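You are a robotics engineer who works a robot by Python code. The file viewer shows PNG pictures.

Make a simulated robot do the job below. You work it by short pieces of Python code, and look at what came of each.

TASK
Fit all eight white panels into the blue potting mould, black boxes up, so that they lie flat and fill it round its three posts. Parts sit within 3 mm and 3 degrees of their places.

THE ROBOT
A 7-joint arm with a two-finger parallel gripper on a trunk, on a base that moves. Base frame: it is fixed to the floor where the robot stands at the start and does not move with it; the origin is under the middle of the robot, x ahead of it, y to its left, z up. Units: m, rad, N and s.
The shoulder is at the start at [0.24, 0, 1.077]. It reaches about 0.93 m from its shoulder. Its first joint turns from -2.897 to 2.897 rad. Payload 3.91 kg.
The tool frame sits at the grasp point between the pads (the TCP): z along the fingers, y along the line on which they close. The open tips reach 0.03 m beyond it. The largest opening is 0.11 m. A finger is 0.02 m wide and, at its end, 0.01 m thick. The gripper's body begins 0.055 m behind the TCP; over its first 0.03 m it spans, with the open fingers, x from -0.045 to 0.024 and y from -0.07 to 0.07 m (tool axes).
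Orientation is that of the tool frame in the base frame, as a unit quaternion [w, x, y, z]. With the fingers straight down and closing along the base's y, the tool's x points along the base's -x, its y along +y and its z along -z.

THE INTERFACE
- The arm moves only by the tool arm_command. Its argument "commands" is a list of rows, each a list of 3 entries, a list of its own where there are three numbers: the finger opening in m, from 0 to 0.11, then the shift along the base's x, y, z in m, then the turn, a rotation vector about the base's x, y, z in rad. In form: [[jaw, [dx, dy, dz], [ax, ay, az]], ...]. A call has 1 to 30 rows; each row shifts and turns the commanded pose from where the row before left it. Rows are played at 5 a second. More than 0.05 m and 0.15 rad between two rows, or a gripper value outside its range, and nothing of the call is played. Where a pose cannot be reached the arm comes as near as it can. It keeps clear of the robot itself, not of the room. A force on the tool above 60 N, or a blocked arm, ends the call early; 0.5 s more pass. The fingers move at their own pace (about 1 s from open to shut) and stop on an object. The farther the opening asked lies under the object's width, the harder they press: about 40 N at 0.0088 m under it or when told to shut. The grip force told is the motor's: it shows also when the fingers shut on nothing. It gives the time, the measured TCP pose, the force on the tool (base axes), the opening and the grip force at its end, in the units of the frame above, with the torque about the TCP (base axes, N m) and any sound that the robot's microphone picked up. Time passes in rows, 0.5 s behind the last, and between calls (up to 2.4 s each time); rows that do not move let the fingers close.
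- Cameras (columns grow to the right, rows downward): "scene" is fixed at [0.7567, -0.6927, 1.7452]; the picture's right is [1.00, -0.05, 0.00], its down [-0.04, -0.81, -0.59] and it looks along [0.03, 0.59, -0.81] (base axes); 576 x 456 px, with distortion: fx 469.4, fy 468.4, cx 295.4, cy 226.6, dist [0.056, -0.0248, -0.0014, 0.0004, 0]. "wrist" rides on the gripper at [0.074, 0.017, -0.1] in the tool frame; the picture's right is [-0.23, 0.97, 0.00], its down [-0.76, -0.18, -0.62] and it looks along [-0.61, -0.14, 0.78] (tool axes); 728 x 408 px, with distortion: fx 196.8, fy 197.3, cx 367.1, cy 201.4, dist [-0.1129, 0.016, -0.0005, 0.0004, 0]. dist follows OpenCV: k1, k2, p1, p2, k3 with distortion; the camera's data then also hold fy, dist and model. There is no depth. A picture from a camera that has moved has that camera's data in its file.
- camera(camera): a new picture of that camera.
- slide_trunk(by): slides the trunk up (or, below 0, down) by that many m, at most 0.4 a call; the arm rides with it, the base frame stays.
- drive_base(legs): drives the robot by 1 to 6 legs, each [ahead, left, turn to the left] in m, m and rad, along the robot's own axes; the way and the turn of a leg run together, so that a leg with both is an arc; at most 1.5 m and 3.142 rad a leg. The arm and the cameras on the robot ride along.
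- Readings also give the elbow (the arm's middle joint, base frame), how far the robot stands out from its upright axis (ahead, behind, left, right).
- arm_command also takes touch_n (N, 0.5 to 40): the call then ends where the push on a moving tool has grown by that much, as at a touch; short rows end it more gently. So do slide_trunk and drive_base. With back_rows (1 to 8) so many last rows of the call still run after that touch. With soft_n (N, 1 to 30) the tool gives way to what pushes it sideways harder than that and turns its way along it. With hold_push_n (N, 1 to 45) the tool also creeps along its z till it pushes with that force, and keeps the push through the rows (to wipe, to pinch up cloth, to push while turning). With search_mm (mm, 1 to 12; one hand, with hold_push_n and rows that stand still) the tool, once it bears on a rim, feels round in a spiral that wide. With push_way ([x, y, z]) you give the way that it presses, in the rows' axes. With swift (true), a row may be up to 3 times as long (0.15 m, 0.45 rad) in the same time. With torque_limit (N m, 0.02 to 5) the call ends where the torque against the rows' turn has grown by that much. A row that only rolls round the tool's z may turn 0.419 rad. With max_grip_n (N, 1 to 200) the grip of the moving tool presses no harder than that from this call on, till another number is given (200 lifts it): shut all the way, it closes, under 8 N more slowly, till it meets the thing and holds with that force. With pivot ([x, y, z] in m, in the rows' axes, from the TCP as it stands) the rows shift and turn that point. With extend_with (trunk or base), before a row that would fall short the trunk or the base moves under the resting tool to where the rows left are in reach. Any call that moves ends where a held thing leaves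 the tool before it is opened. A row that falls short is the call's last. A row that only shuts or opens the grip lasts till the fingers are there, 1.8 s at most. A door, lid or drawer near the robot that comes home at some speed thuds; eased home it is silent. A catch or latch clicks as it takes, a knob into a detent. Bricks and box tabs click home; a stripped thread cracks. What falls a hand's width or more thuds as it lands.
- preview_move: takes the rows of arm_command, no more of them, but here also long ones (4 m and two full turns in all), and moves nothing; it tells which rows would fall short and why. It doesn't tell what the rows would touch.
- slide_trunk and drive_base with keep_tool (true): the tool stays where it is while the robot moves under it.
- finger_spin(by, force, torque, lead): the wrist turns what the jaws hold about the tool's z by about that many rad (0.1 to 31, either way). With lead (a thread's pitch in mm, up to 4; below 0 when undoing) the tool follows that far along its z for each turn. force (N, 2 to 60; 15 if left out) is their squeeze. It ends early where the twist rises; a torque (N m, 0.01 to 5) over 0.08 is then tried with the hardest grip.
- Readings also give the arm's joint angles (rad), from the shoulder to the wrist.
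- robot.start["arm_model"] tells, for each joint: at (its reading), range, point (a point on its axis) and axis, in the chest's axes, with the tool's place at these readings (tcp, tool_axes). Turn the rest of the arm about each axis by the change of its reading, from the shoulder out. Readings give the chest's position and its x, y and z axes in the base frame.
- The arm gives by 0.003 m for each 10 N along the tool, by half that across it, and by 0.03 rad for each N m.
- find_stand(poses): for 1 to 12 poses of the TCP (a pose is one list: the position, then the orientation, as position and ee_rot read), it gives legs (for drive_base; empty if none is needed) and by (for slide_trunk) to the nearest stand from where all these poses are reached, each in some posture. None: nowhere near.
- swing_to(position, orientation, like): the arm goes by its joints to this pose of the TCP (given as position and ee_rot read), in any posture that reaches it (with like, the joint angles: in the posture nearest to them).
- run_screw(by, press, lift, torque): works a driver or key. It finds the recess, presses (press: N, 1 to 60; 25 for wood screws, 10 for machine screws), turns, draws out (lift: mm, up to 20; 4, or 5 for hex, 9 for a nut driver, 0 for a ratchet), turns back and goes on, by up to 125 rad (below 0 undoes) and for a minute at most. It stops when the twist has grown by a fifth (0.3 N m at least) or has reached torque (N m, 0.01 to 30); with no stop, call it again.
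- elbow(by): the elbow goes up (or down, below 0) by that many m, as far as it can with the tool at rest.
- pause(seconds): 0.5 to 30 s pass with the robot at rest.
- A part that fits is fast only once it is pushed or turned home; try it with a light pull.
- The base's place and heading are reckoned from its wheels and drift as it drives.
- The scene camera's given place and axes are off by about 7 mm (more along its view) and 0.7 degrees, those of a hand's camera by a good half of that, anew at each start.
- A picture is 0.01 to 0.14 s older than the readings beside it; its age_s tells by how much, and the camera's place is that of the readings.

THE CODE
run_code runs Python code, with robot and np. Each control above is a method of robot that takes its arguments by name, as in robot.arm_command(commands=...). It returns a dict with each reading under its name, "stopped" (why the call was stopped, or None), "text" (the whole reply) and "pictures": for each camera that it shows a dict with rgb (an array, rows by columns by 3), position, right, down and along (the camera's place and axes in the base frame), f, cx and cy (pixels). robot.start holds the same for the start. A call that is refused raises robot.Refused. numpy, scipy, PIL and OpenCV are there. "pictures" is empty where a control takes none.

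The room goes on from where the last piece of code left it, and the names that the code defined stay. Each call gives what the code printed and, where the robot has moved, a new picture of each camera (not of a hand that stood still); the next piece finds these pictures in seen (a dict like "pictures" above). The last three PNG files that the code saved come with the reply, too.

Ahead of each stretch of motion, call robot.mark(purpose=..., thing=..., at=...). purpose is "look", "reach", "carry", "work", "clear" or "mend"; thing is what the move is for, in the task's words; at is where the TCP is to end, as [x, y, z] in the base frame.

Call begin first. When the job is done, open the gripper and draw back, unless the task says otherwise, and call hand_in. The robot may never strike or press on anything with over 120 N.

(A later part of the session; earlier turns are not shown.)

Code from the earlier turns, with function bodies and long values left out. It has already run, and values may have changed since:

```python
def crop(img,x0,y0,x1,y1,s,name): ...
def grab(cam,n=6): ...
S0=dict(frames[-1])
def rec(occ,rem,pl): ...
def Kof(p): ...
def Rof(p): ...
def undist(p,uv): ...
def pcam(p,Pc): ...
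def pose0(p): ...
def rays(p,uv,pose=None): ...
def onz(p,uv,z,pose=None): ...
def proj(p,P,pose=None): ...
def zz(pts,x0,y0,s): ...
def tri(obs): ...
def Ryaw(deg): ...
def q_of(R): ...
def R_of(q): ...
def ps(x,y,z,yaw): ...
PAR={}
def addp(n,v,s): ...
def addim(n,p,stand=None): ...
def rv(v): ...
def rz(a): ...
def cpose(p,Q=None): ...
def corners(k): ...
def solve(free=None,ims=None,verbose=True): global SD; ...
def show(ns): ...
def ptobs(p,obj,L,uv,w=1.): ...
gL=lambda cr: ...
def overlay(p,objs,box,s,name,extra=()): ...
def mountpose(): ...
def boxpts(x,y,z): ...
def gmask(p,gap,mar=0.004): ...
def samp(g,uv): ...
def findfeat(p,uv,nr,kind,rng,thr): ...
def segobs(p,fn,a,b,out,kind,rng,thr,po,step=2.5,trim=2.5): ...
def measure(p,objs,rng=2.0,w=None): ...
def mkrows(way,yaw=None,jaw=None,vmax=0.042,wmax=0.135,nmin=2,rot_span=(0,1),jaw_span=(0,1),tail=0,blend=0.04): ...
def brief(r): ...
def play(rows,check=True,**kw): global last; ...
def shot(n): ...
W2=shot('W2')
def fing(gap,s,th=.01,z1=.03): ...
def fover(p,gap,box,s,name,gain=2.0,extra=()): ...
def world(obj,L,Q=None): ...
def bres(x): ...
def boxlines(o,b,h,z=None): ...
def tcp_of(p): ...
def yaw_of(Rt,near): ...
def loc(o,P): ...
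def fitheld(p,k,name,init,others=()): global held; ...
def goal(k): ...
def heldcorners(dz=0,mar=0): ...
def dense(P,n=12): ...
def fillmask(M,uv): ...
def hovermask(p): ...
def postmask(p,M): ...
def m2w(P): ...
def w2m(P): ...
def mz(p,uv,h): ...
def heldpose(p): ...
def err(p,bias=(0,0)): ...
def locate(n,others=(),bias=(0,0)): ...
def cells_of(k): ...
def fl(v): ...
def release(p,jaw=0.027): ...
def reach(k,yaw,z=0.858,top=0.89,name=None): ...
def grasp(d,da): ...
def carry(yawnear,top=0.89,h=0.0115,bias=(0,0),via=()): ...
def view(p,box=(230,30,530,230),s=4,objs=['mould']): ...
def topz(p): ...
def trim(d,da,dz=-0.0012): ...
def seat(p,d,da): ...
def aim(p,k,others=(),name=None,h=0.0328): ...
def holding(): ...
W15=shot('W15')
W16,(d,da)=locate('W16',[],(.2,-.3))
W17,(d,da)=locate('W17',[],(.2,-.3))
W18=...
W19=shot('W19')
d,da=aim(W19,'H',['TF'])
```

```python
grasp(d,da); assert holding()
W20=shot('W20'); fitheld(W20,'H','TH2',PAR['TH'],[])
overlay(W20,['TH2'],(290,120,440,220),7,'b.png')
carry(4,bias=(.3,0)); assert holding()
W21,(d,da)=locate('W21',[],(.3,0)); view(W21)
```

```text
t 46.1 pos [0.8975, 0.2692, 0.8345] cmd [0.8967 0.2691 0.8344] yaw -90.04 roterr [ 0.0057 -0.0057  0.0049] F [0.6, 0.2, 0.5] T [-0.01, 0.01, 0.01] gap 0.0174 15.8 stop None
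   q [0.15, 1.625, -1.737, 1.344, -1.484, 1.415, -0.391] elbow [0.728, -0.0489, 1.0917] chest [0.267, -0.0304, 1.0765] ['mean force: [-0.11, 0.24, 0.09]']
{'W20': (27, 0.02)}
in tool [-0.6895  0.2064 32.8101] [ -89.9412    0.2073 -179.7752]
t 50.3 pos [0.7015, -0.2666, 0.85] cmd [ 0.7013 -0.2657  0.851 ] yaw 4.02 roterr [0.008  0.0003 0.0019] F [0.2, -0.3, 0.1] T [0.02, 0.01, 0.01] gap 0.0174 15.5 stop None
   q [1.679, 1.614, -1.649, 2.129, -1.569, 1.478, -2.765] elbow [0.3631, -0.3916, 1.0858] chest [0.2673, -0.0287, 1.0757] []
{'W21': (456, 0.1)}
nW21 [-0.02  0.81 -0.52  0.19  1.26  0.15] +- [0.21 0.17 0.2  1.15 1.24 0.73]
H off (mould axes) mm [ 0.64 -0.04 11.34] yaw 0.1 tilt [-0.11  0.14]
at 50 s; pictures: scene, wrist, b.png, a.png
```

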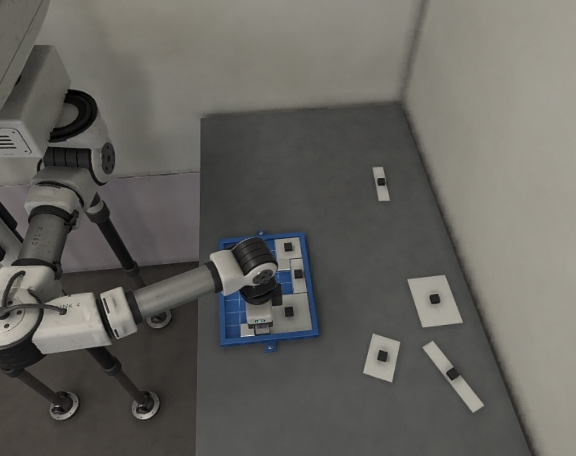

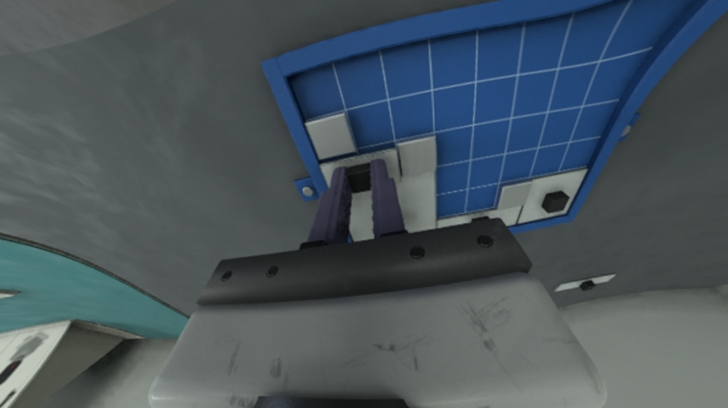

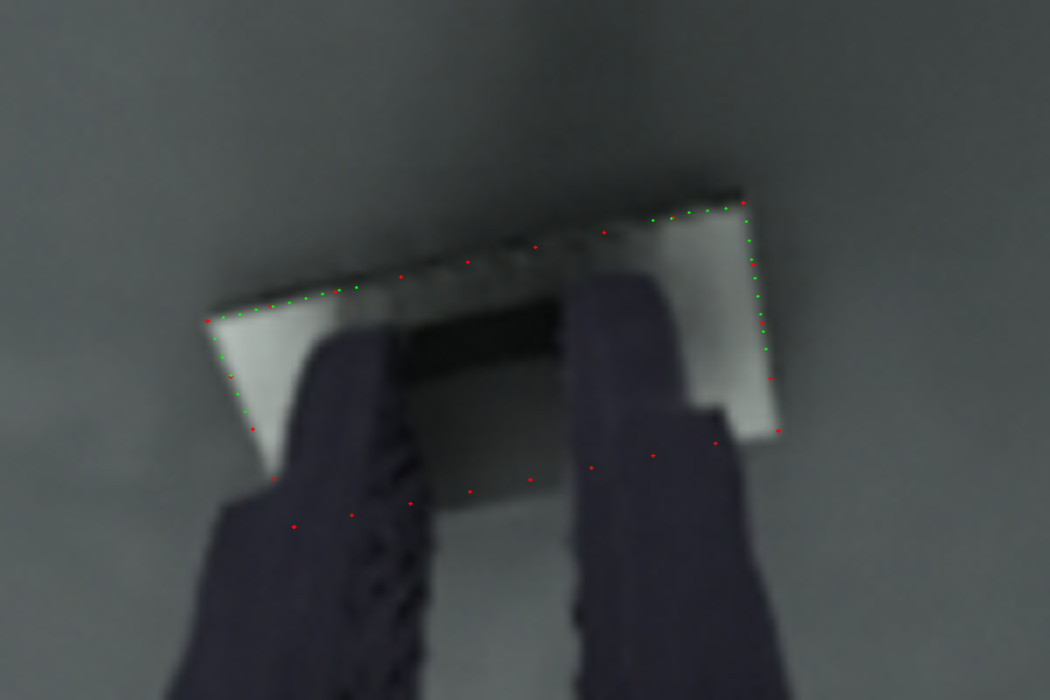

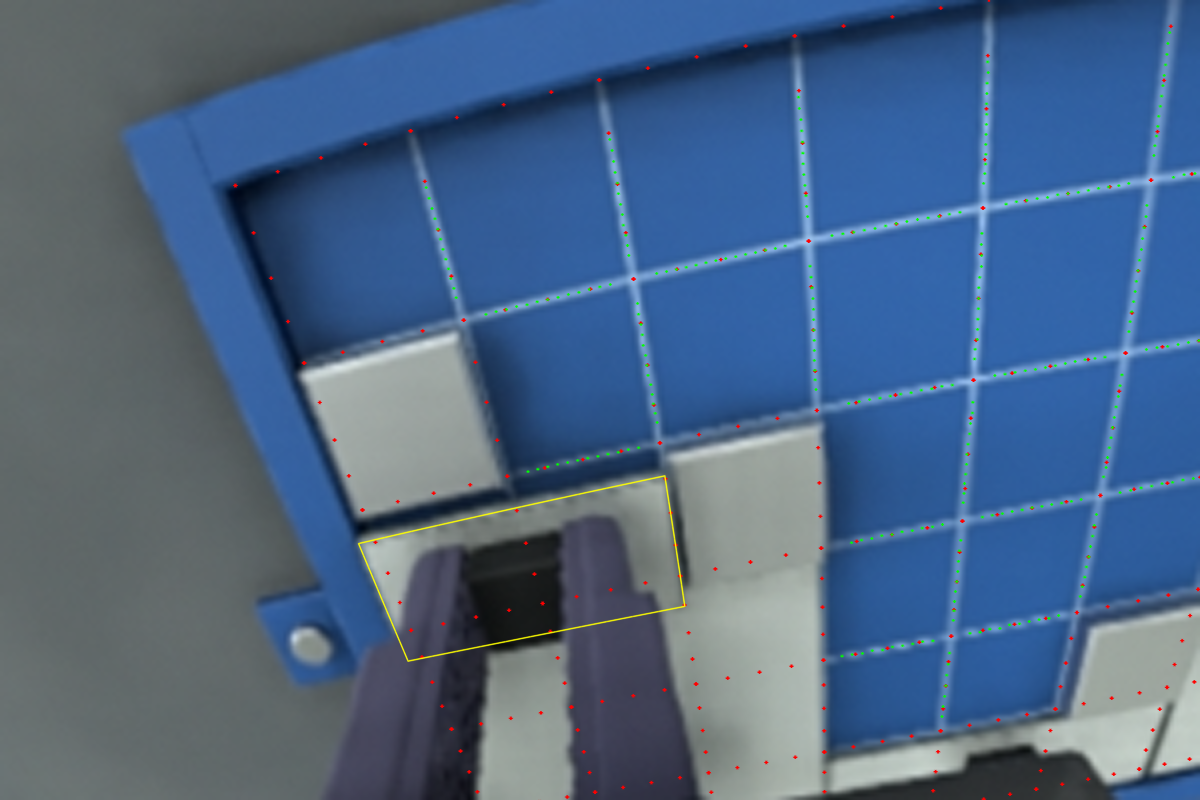

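```python
seat(W21,d*.8,da*.5); W22,(d,da)=locate('W22'); view(W22,(270,90,470,230),6)
```

```text
t 51.8 pos [0.6999, -0.2666, 0.8422] cmd [ 0.7008 -0.2657  0.8419] yaw 3.97 roterr [0.008  0.0003 0.0027] F [0.3, 0.6, -0.3] T [0.0, 0.01, -0.01] gap 0.0174 15.3 stop None
   q [1.679, 1.606, -1.669, 2.129, -1.587, 1.468, -2.763] elbow [0.3602, -0.391, 1.0894] chest [0.2672, -0.0286, 1.0757] ['mean force: [-0.47, -0.11, -0.56]']
{'W22': (461, 0.1)}
nW22 [-0.65  0.11 -0.14 -0.79  1.57  0.77] +- [0.2  0.16 0.19 1.11 1.21 0.74]
H off (mould axes) mm [0.2  0.02 2.81] yaw 0.1 tilt [-0.1   0.18]
at 52 s; pictures: scene, wrist, a.png
```

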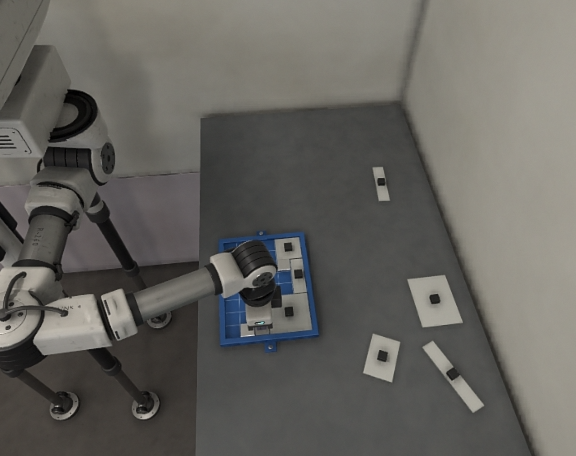

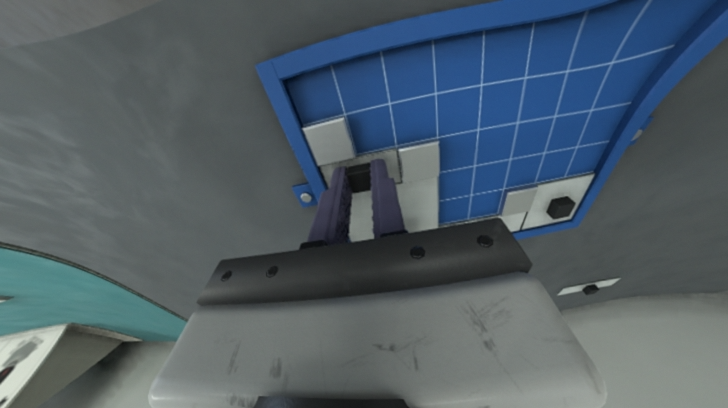

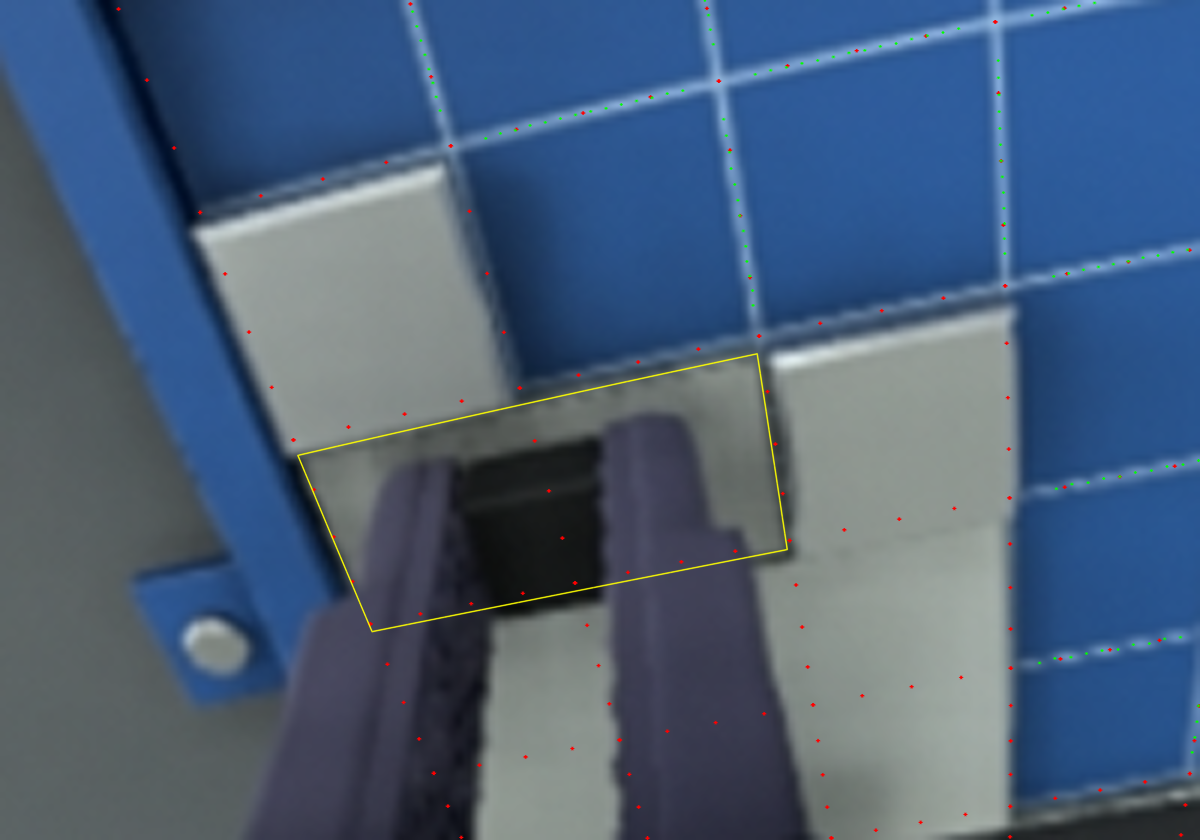

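```python
release(W22); reach('F',np.degrees(PAR['TF'][2])-0.2)
W23=shot('W23')
d,da=aim(W23,'F',['TC','TA'])
overlay(W23,['TF','TC','TA','TD'],(0,0,728,300),2,'a.png')
```

```text
t 52.6 pos [0.6998, -0.2666, 0.8422] cmd [ 0.7008 -0.2657  0.8419] yaw 3.97 roterr [0.008  0.0003 0.0027] F [0.7, 0.7, -0.1] T [0.0, -0.03, 0.01] gap 0.0273 0.0 stop None
   q [1.679, 1.606, -1.669, 2.129, -1.585, 1.468, -2.763] elbow [0.3602, -0.391, 1.0894] chest [0.2672, -0.0286, 1.0757] ['mean force: [-0.2, -0.13, 0.04]']
t 56.2 pos [1.0112, 0.1226, 0.858] cmd [1.0132 0.1221 0.858 ] yaw -0.01 roterr [0.     0.     0.0002] F [0.8, 0.1, 0.4] T [-0.01, 0.0, 0.0] gap 0.034 0.0 stop None
   q [0.274, 1.595, -1.651, 1.014, -1.504, 1.515, -2.405] elbow [0.7259, -0.0934, 1.0793] chest [0.2672, -0.0287, 1.0756] []
zp [801.47] +- [0.76]
pitch [29.96] +- [0.02]
gap [1.53] +- [0.05]
dzf [5.22] +- [0.16]
TF [1013.34  121.78    5.97] +- [0.27 0.27 1.45]
nW23 [ 0.08  0.79  0.83 -0.29 -1.68  1.2 ] +- [0.28 0.26 0.23 0.73 1.36 0.9 ]
[('TF', 91), ('TA', 80)]
move [  0.632   -0.7403 -24.2215] -0.10973327552397905
at 56 s; pictures: scene, wrist, a.png
```

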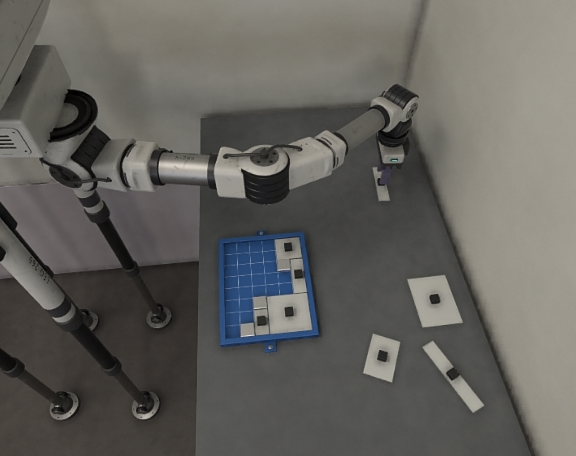

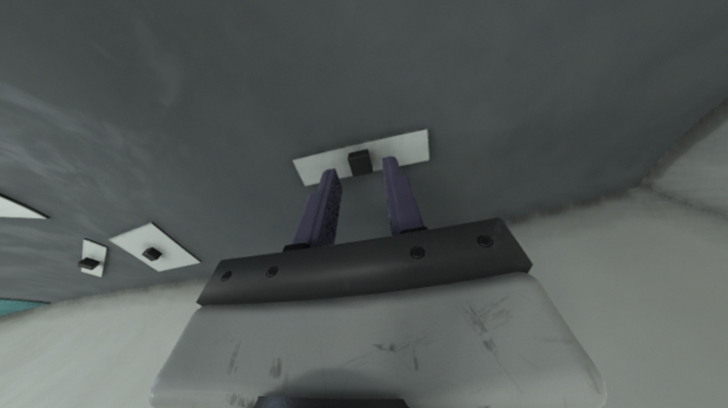

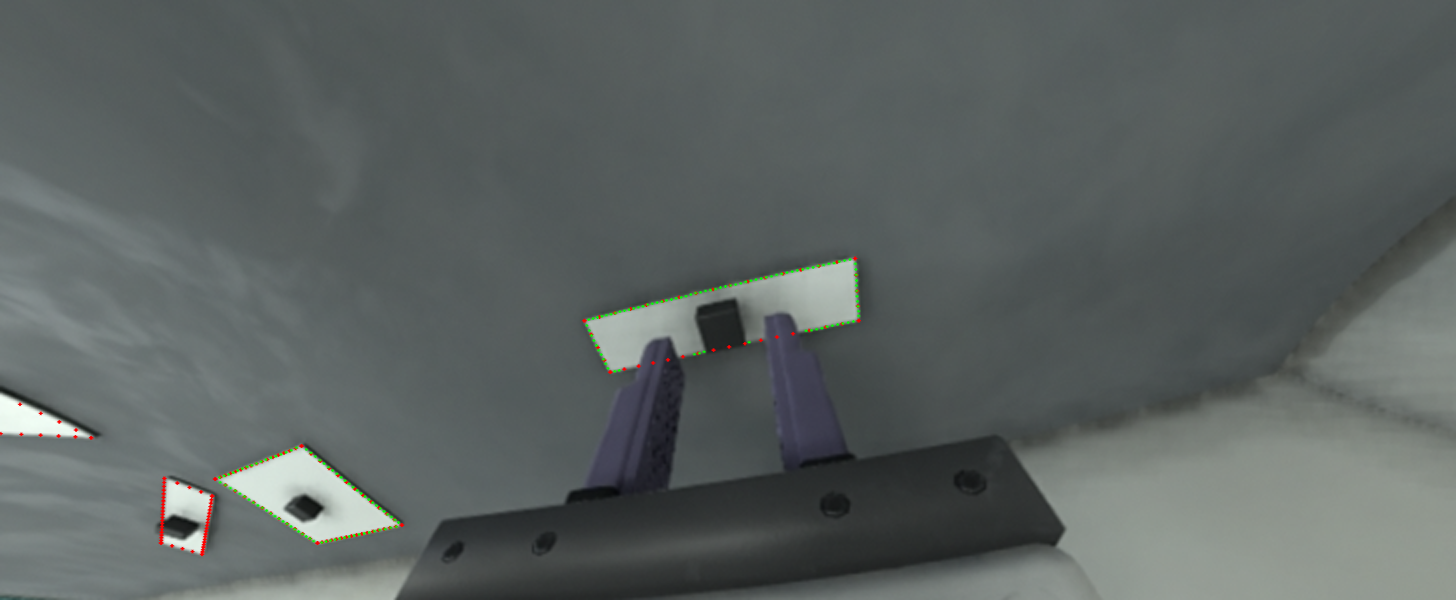

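```python
grasp(d,da); assert holding()
W24=shot('W24'); fitheld(W24,'F','TF2',PAR['TF'],['TA'])
overlay(W24,['TF2'],(270,120,460,220),6,'b.png')
carry(4,bias=(.1,-.2)); assert holding()
W25,(d,da)=locate('W25',[],(.1,-.2)); view(W25)
```

```text
t 58.7 pos [1.0142, 0.1214, 0.8344] cmd [1.0139 0.1213 0.8338] yaw -0.12 roterr [ 0.002  -0.      0.0021] F [-0.3, -0.9, 1.0] T [0.03, 0.03, 0.0] gap 0.0171 15.5 stop None
   q [0.272, 1.562, -1.67, 1.005, -1.522, 1.482, -2.409] elbow [0.7216, -0.0954, 1.0693] chest [0.2672, -0.0286, 1.0756] ['mean force: [0.13, -0.02, -0.19]']
{'W24': (189, 0.1)}
in tool [ 0.1339  0.2392 32.0971] [-179.7895   -0.0106 -179.8045]
t 62.3 pos [0.6676, -0.2071, 0.8521] cmd [ 0.668  -0.2083  0.8503] yaw 3.88 roterr [ 0.004   0.0001 -0.0016] F [0.3, -0.6, 0.0] T [0.03, -0.05, -0.01] gap 0.0171 15.3 stop None
   q [1.698, 1.623, -1.655, 2.325, -1.585, 1.471, -2.581] elbow [0.358, -0.39, 1.0899] chest [0.2672, -0.0287, 1.0759] []
{'W25': (283, 0.1)}
nW25 [-0.52 -0.11  0.81  1.73  0.24  0.  ] +- [0.21 0.22 0.17 1.19 1.32 0.83]
F off (mould axes) mm [-0.01  0.25 12.44] yaw -0.04 tilt [0.06 0.2 ]
at 62 s; pictures: scene, wrist, b.png, a.png
```

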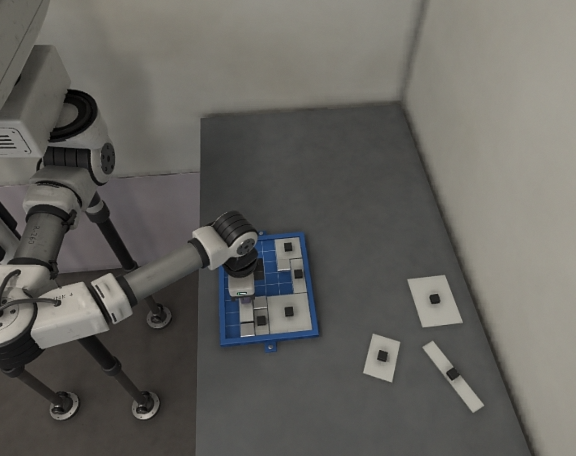

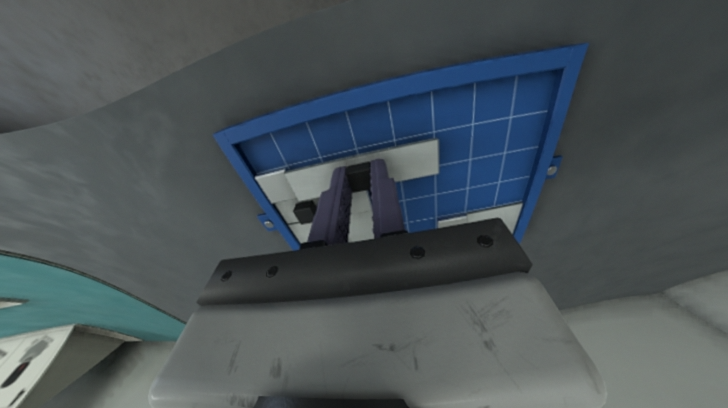

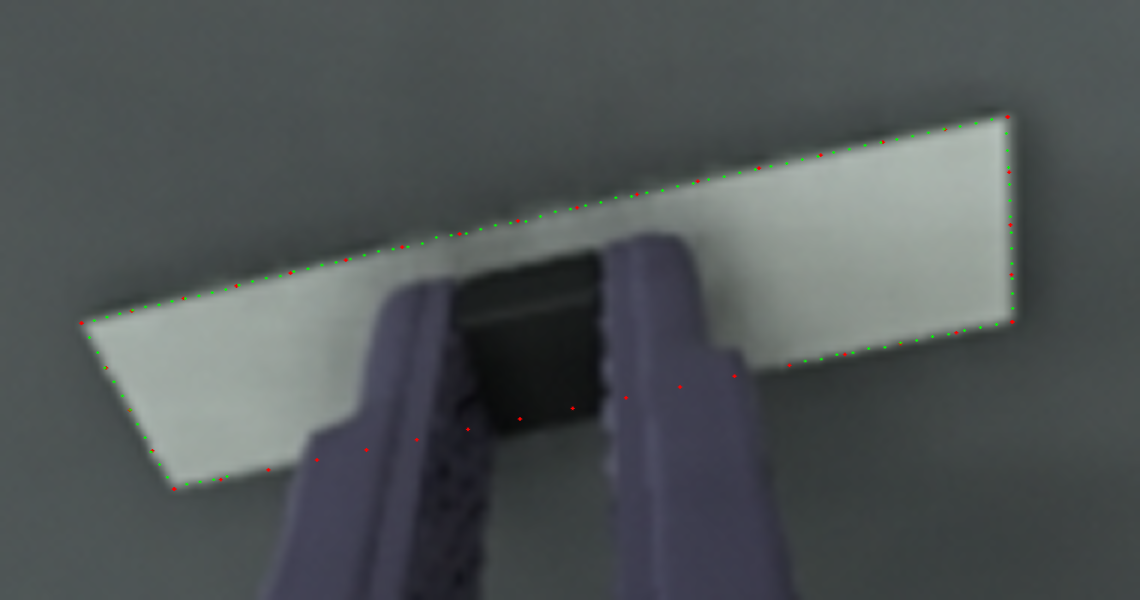

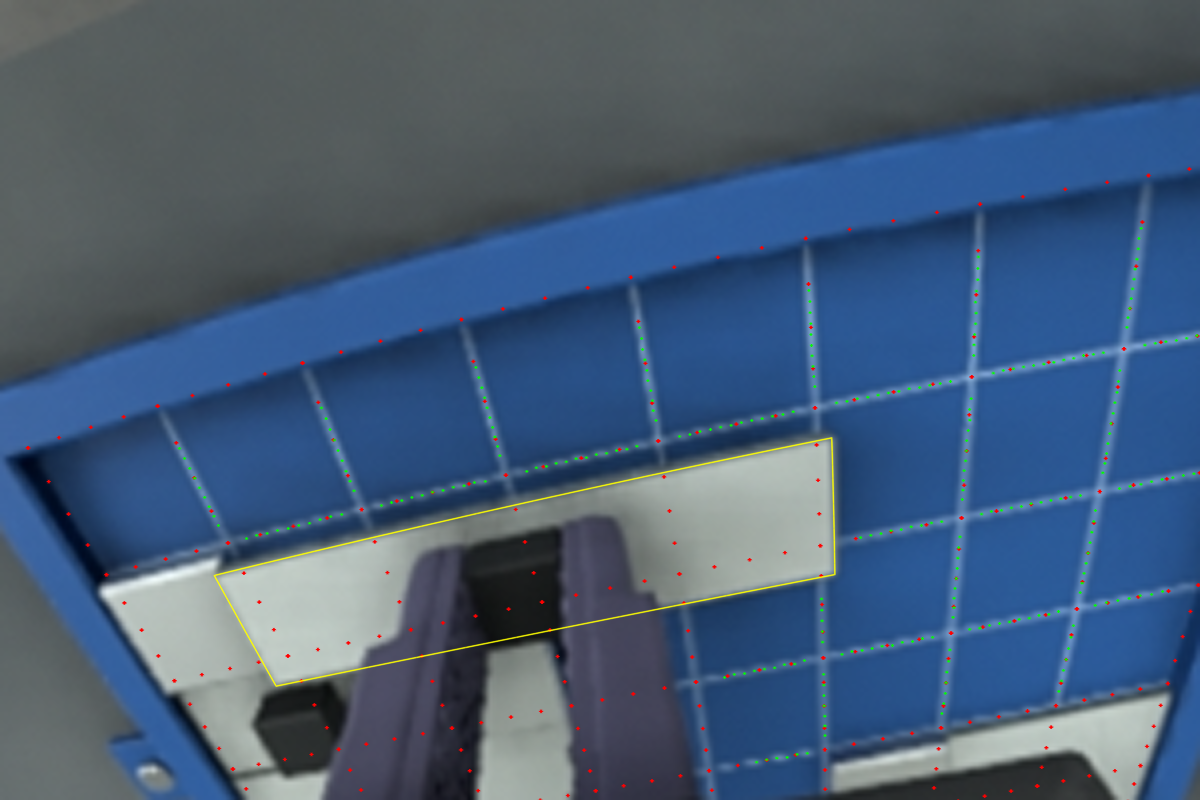

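```python
seat(W25,d*.8,da*.5); W26,(d,da)=locate('W26'); view(W26,(250,90,490,230),5)
```

```text
t 64.1 pos [0.6675, -0.2089, 0.8429] cmd [ 0.6675 -0.2089  0.8429] yaw 3.9 roterr [ 0.002   0.0001 -0.002 ] F [0.0, 0.3, 0.6] T [-0.04, 0.01, 0.02] gap 0.0171 15.8 stop stopped in row 7: the force on the tool changed by as much as was asked; the commanded pose now lies on the row's line, as far along as the tool got
   q [1.695, 1.614, -1.679, 2.323, -1.609, 1.461, -2.58] elbow [0.3575, -0.3894, 1.0846] chest [0.2672, -0.0286, 1.0758] ['mean force: [1.04, -0.19, 3.38]']
{'W26': (242, 0.1)}
nW26 [ 0.23  0.51 -0.47  0.68  0.16  0.48] +- [0.23 0.2  0.14 1.17 1.31 1.06]
F off (mould axes) mm [ 0.31 -0.27  2.93] yaw -0.02 tilt [0.03 0.09]
at 64 s; pictures: scene, wrist, a.png
```

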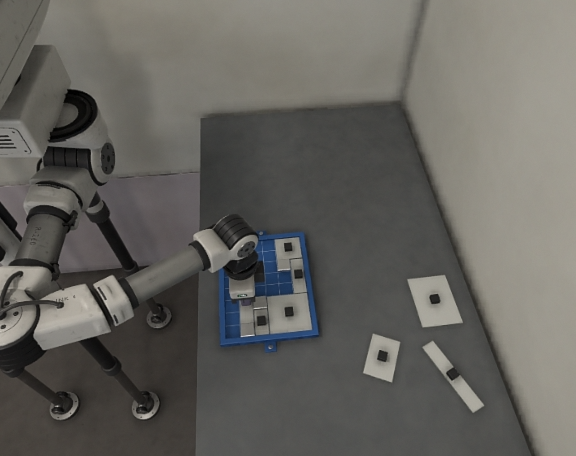

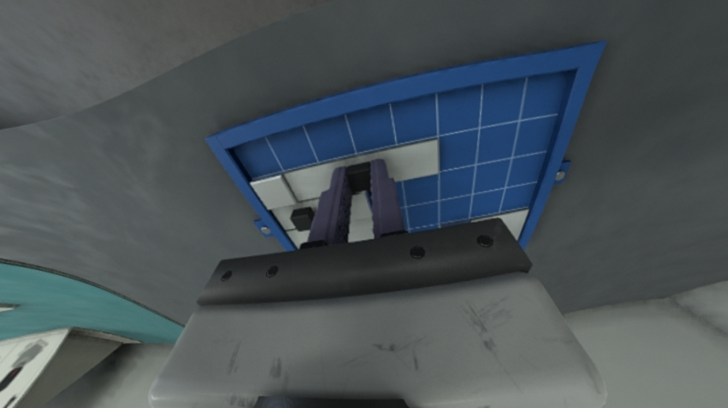

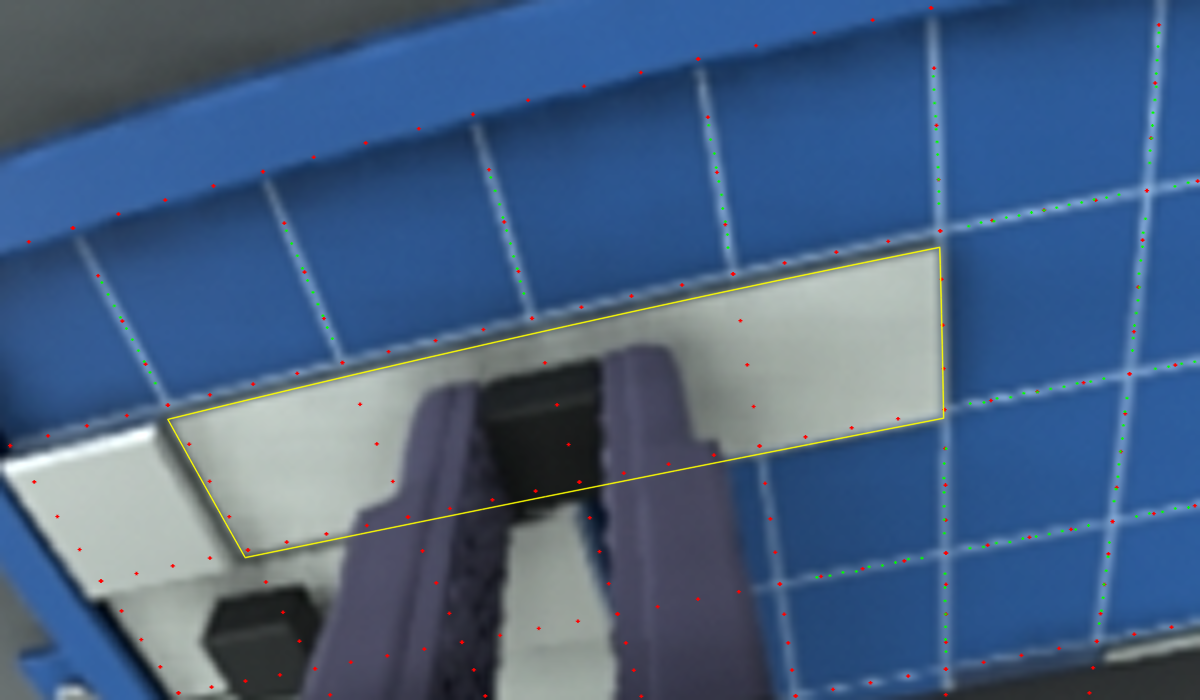

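```python
release(W26); reach('C',np.degrees(PAR['TC'][2])-0.2)
W27=shot('W27')
d,da=aim(W27,'C',['TA','TD'])
overlay(W27,['TC','TA','TD'],(0,0,728,300),2,'a.png')
```

```text
t 64.8 pos [0.6675, -0.2089, 0.8428] cmd [ 0.6675 -0.2089  0.8429] yaw 3.9 roterr [ 0.002   0.0001 -0.002 ] F [0.1, -0.7, -1.2] T [0.02, -0.01, 0.02] gap 0.0275 0.0 stop None
   q [1.695, 1.614, -1.679, 2.323, -1.609, 1.461, -2.578] elbow [0.3575, -0.3894, 1.0846] chest [0.2672, -0.0286, 1.0758] ['mean force: [0.22, -0.04, 0.54]']
t 67.7 pos [0.9472, -0.3473, 0.8561] cmd [ 0.9473 -0.3463  0.858 ] yaw -20.77 roterr [ 0.0039 -0.0007 -0.0037] F [0.4, -0.2, -0.5] T [0.0, 0.0, -0.05] gap 0.0344 0.0 stop None
   q [1.014, 1.595, -1.656, 1.031, -1.504, 1.51, -2.761] elbow [0.586, -0.3165, 1.0813] chest [0.2671, -0.0286, 1.0759] []
zp [801.42] +- [0.75]
pitch [29.99] +- [0.02]
gap [1.55] +- [0.05]
dzf [5.16] +- [0.15]
TC [ 947.32 -346.61 -357.89] +- [0.36 0.34 1.68]
nW27 [-0.1   0.6  -0.32  1.55  0.48  2.09] +- [0.28 0.28 0.2  1.12 1.1  0.98]
[('TC', 87), ('TA', 101)]
move [ -0.3078  -1.6001 -22.7543] 0.01897462355911017
at 68 s; pictures: scene, wrist, a.png
```

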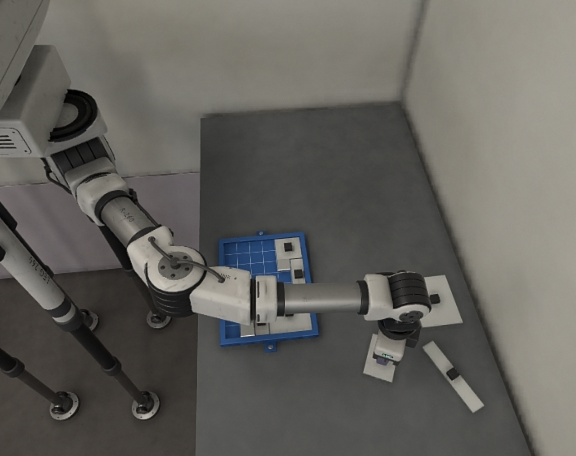

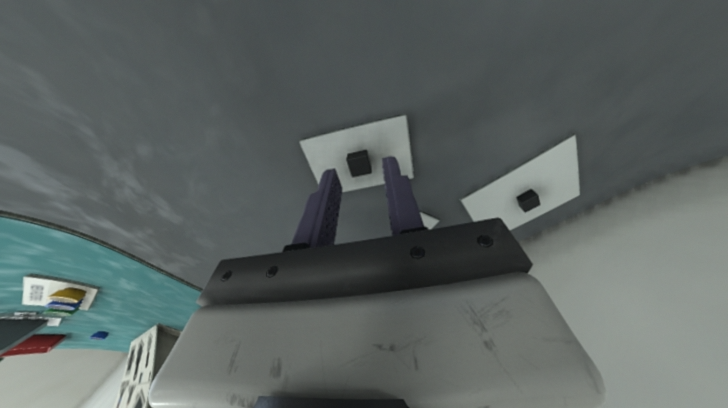

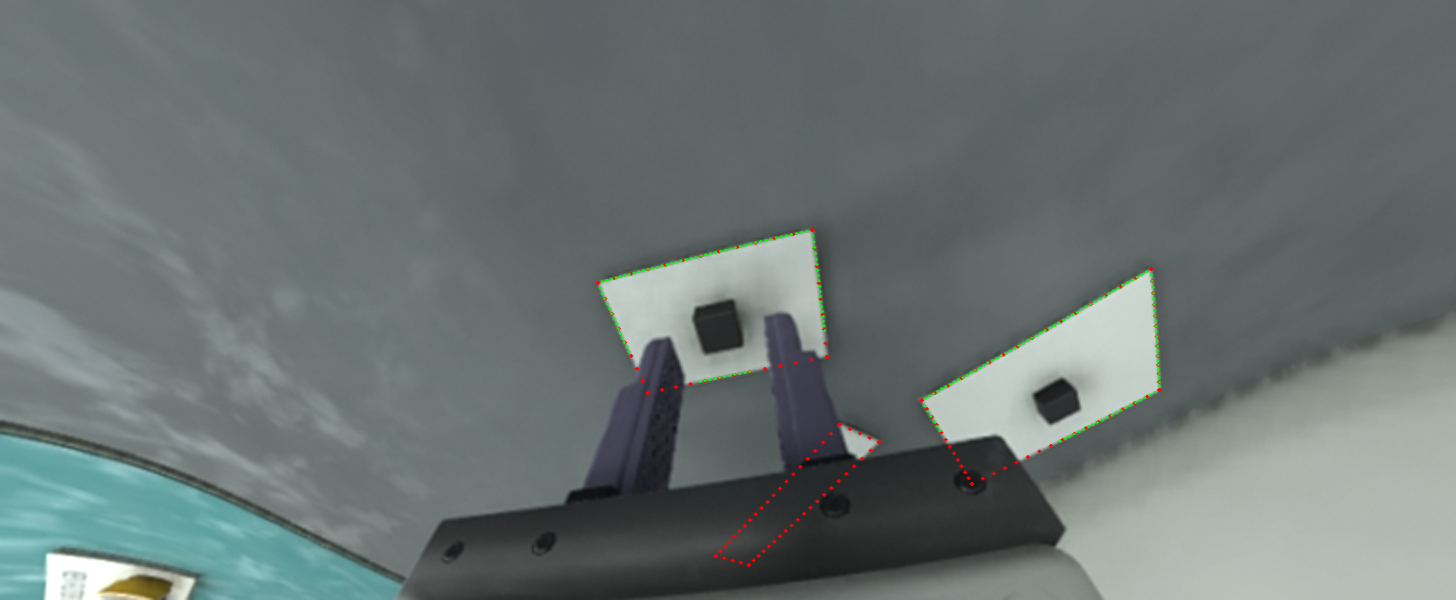

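```python
grasp(d*[.6,.6,1],da); assert holding()
W28=shot('W28'); fitheld(W28,'C','TC2',PAR['TC'],['TA'])
overlay(W28,['TC2'],(270,100,460,220),6,'b.png')
carry(-86,bias=(.25,-.1)); assert holding()
W29,(d,da)=locate('W29',[],(.25,-.1)); view(W29,(200,10,500,230))
```

```text
t 70.1 pos [0.947, -0.3463, 0.8341] cmd [ 0.9471 -0.3473  0.8352] yaw -20.75 roterr [ 0.0059 -0.0011 -0.004 ] F [-0.3, 0.0, 0.1] T [0.01, -0.02, 0.0] gap 0.017 15.9 stop None
   q [1.014, 1.566, -1.672, 1.028, -1.52, 1.48, -2.765] elbow [0.5878, -0.3164, 1.0733] chest [0.2672, -0.0286, 1.0758] ['mean force: [-0.04, -0.33, -0.04]']
{'W28': (205, 0.1)}
in tool [-0.3851  0.3563 32.4012] [-179.7999    0.0661 -179.7411]
t 73.3 pos [0.7248, -0.1724, 0.849] cmd [ 0.7252 -0.1736  0.8505] yaw -86.09 roterr [ 0.0028  0.0001 -0.0003] F [0.3, -0.3, 0.6] T [-0.01, 0.01, 0.0] gap 0.017 15.4 stop None
   q [1.477, 1.686, -1.686, 2.215, -1.548, 1.407, -0.909] elbow [0.4344, -0.3854, 1.1076] chest [0.2669, -0.0306, 1.0736] []
{'W29': (244, 0.06)}
nW29 [ 0.74  0.76 -0.    2.41 -2.45 -1.91] +- [0.21 0.21 0.22 1.38 1.47 0.9 ]
C off (mould axes) mm [-0.1   1.92 10.31] yaw -0.04 tilt [0.01 0.18]
at 73 s; pictures: scene, wrist, b.png, a.png
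```

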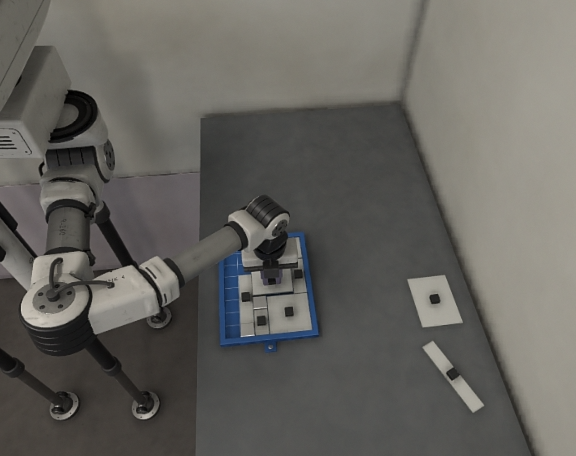

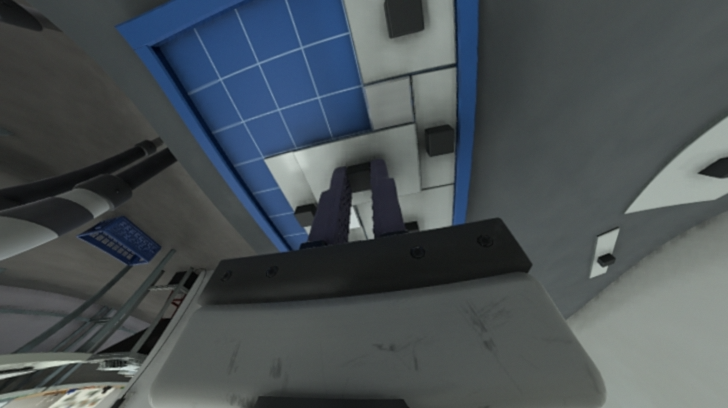

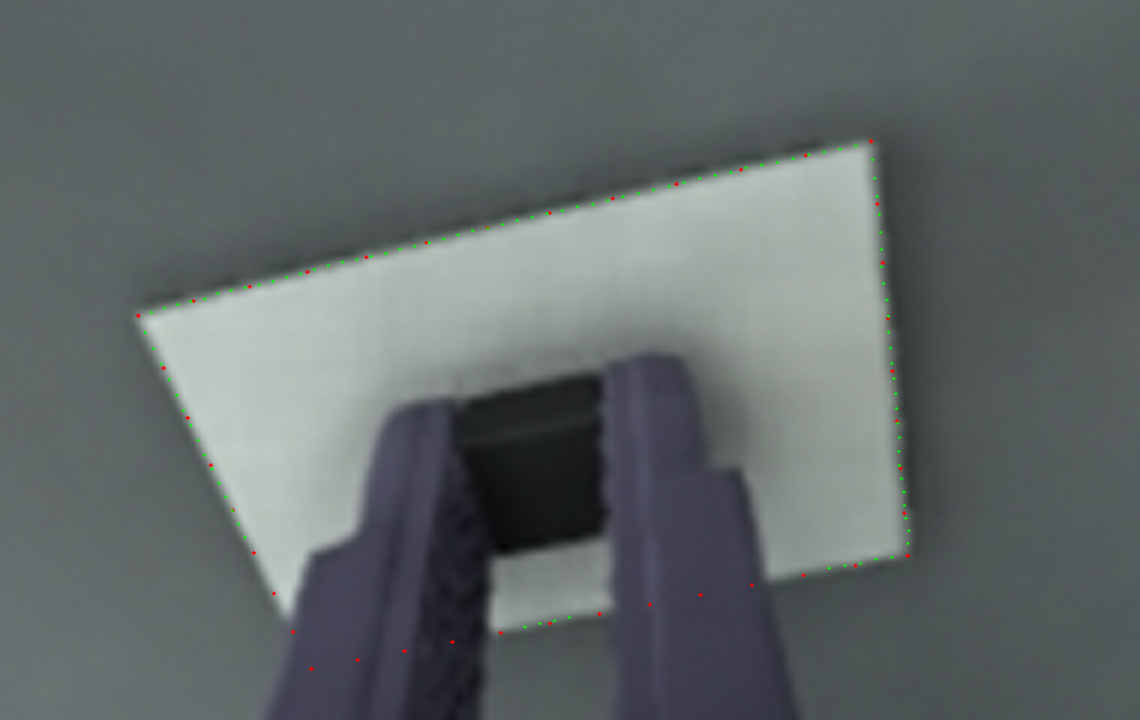

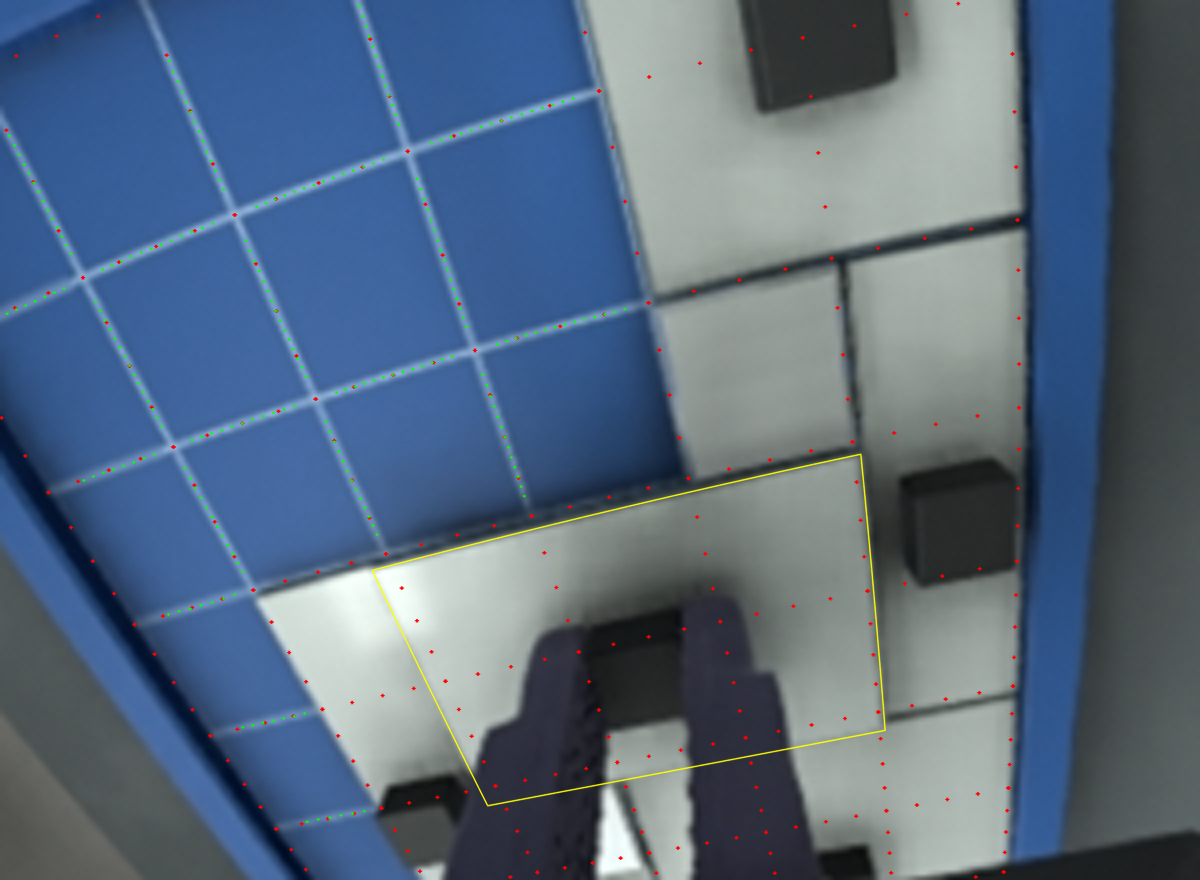

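```python
trim(d*.85,da*.7,dz=-0.0005)
W30,(d,da)=locate('W30',[],(.25,-.1))
if np.hypot(*d[:2])<0.0008:
    seat(W30,d*.8,da*.5); W31,(d,da)=locate('W31'); view(W31,(200,10,500,230))
```

```text
t 74.0 pos [0.7253, -0.1745, 0.8494] cmd [ 0.7254 -0.1753  0.85  ] yaw -86.07 roterr [ 0.0001 -0.0028 -0.0008] F [-0.5, -0.2, -0.2] T [-0.02, 0.02, 0.02] gap 0.017 15.6 stop None
   q [1.482, 1.686, -1.686, 2.21, -1.546, 1.407, -0.918] elbow [0.4342, -0.3838, 1.1097] chest [0.2669, -0.0305, 1.0736] []
{'W30': (271, 0.09)}
nW30 [ 0.51  0.68 -0.38  2.62 -2.65 -0.98] +- [0.21 0.21 0.19 1.38 1.43 0.89]
C off (mould axes) mm [ 0.76 -0.67 10.29] yaw -0.04 tilt [-0.03  0.21]
at 74 s; pictures: scene, wrist
```

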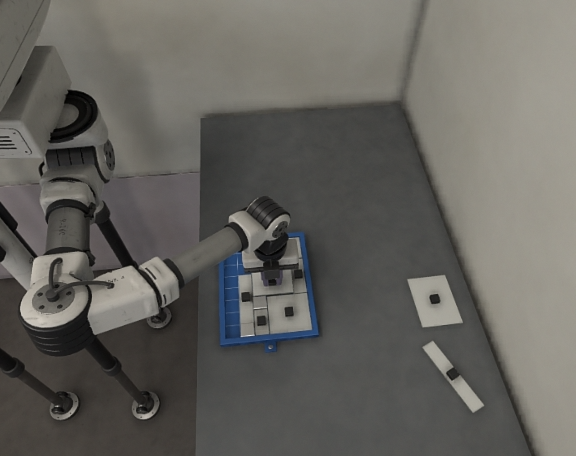

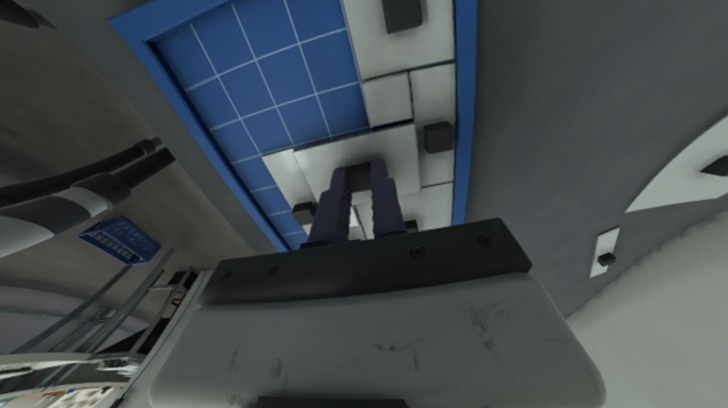

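```python
seat(W30,d*.8,da*.5); W31,(d,da)=locate('W31'); view(W31,(200,10,500,230))
```

```text
t 75.6 pos [0.724, -0.1736, 0.8415] cmd [ 0.724  -0.1736  0.8415] yaw -86.05 roterr [ 0.0001 -0.0028 -0.0012] F [-0.2, 1.1, 0.5] T [-0.03, 0.01, -0.01] gap 0.017 16.2 stop stopped in row 5: the force on the tool changed by as much as was asked; the commanded pose now lies on the row's line, as far along as the tool got
   q [1.48, 1.679, -1.703, 2.211, -1.564, 1.398, -0.913] elbow [0.4328, -0.3854, 1.1091] chest [0.2669, -0.0305, 1.0736] []
{'W31': (259, 0.09)}
nW31 [ 0.85  0.56  0.54  0.87 -1.35 -0.61] +- [0.2  0.2  0.21 1.37 1.48 0.86]
C off (mould axes) mm [-0.13 -0.4   2.94] yaw -0.0 tilt [0.05 0.13]
at 76 s; pictures: scene, wrist, a.png
```

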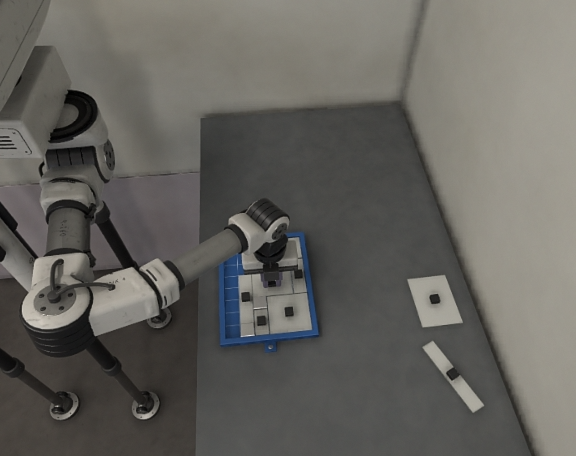

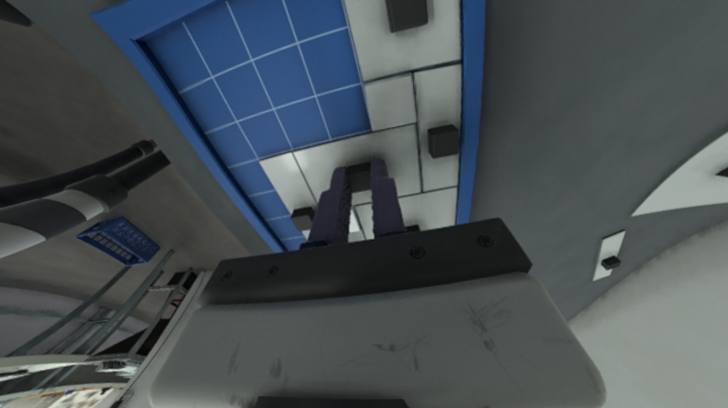

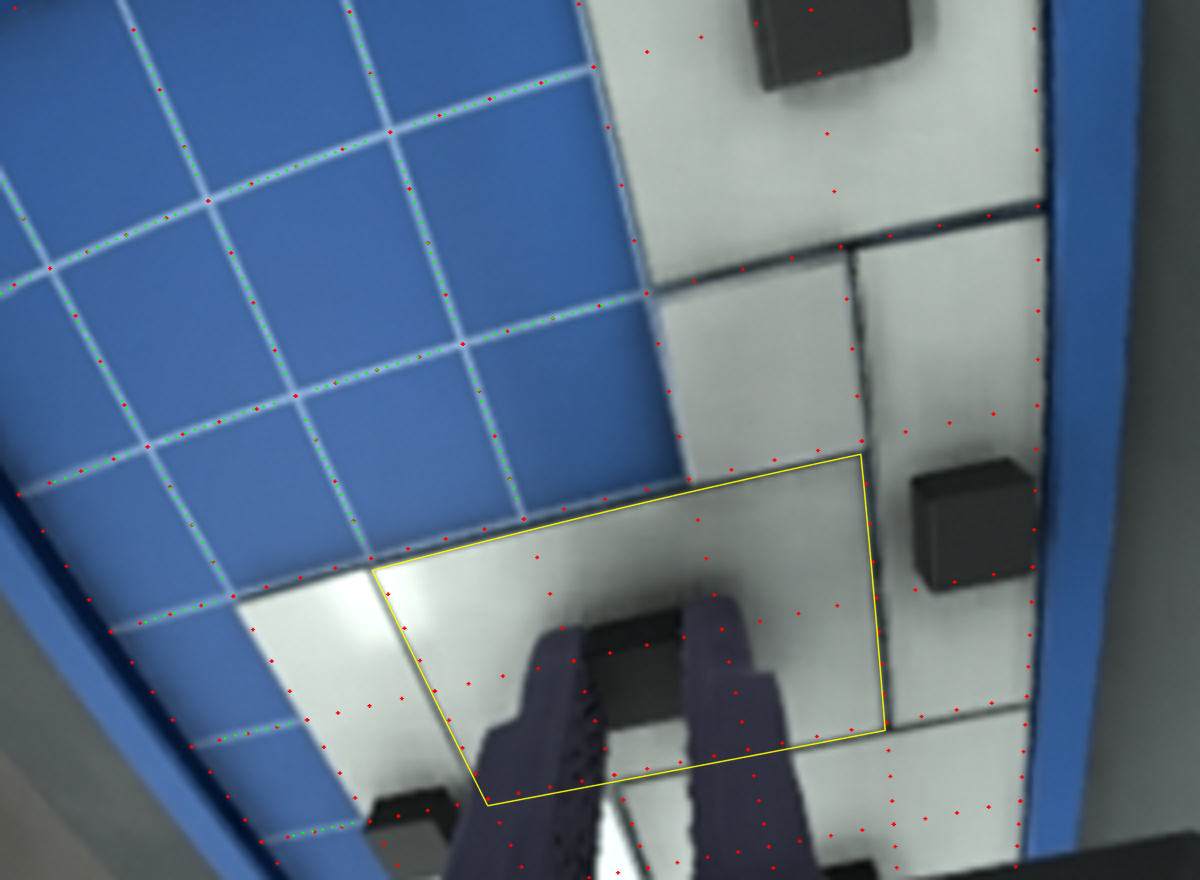

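```python
zt=PAR['zp'][0]-.003
print('wall',onz(W27,[(535,238),(600,205),(660,180),(720,157)],zt,cpose(W27)),onz(W29,[(566,319),(640,265),(720,228)],zt,cpose(W29)),onz(S0,[(446,230),(497,365),(534,455)],zt,cpose(S0)))
print('front edge',onz(W29,[(42,0),(160,140),(215,245)],zt,cpose(W29)),onz(S0,[(200,170),(196,455)],zt,cpose(S0)))
print('teal/rack',onz(W27,[(0,213),(195,287),(157,326)],zt,cpose(W27)))
print('floor things',onz(W29,[(120,240),(160,245),(130,266),(165,253)],0,cpose(W29)))
show(['TA','TD']); print(goal('A'),goal('D'))
crop(W29['img']*1.8,0,120,260,408,4,'a.png')
crop(W2['img']*1.8,0,100,260,408,4,'b.png')
Sx=grab('scene'); crop(Sx['img']*1.5,215,185,335,345,7,'c.png')
```

```text
wall [[ 1.1743 -0.2131  0.7984]
 [ 1.1631 -0.1263  0.7984]
 [ 1.1601 -0.063   0.7984]
 [ 1.1506 -0.0292  0.7984]] [[ 1.2003 -0.7159  0.7984]
 [ 1.1978 -0.4476  0.7984]
 [ 1.2074 -0.3458  0.7984]] [[ 1.1515 -0.0331  0.7984]
 [ 1.1761 -0.3691  0.7984]
 [ 1.1927 -0.5332  0.7984]]
front edge [[ 0.5595 -0.0357  0.7984]
 [ 0.5551 -0.1171  0.7984]
 [ 0.5179 -0.2532  0.7984]] [[ 0.5356  0.186   0.7984]
 [ 0.5873 -0.5141  0.7984]]
teal/rack [[ 0.7444 -0.7657  0.7984]
 [ 0.9802 -0.7488  0.7984]
 [ 1.0349 -1.1787  0.7984]]
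floor things [[-1.6472 -0.9116  0.    ]
 [-1.244  -1.0226  0.    ]
 [-1.9967 -1.2893  0.    ]
 [-1.294  -1.1303  0.    ]]
TA [1080.2  -222.18   95.71] +- [0.]
TD [1079.78 -387.09  488.1 ] +- [0.]
[ 0.6751 -0.1024  0.8066] [ 0.6388 -0.2252  0.8066]
at 76 s; pictures: a.png, b.png, c.png
```

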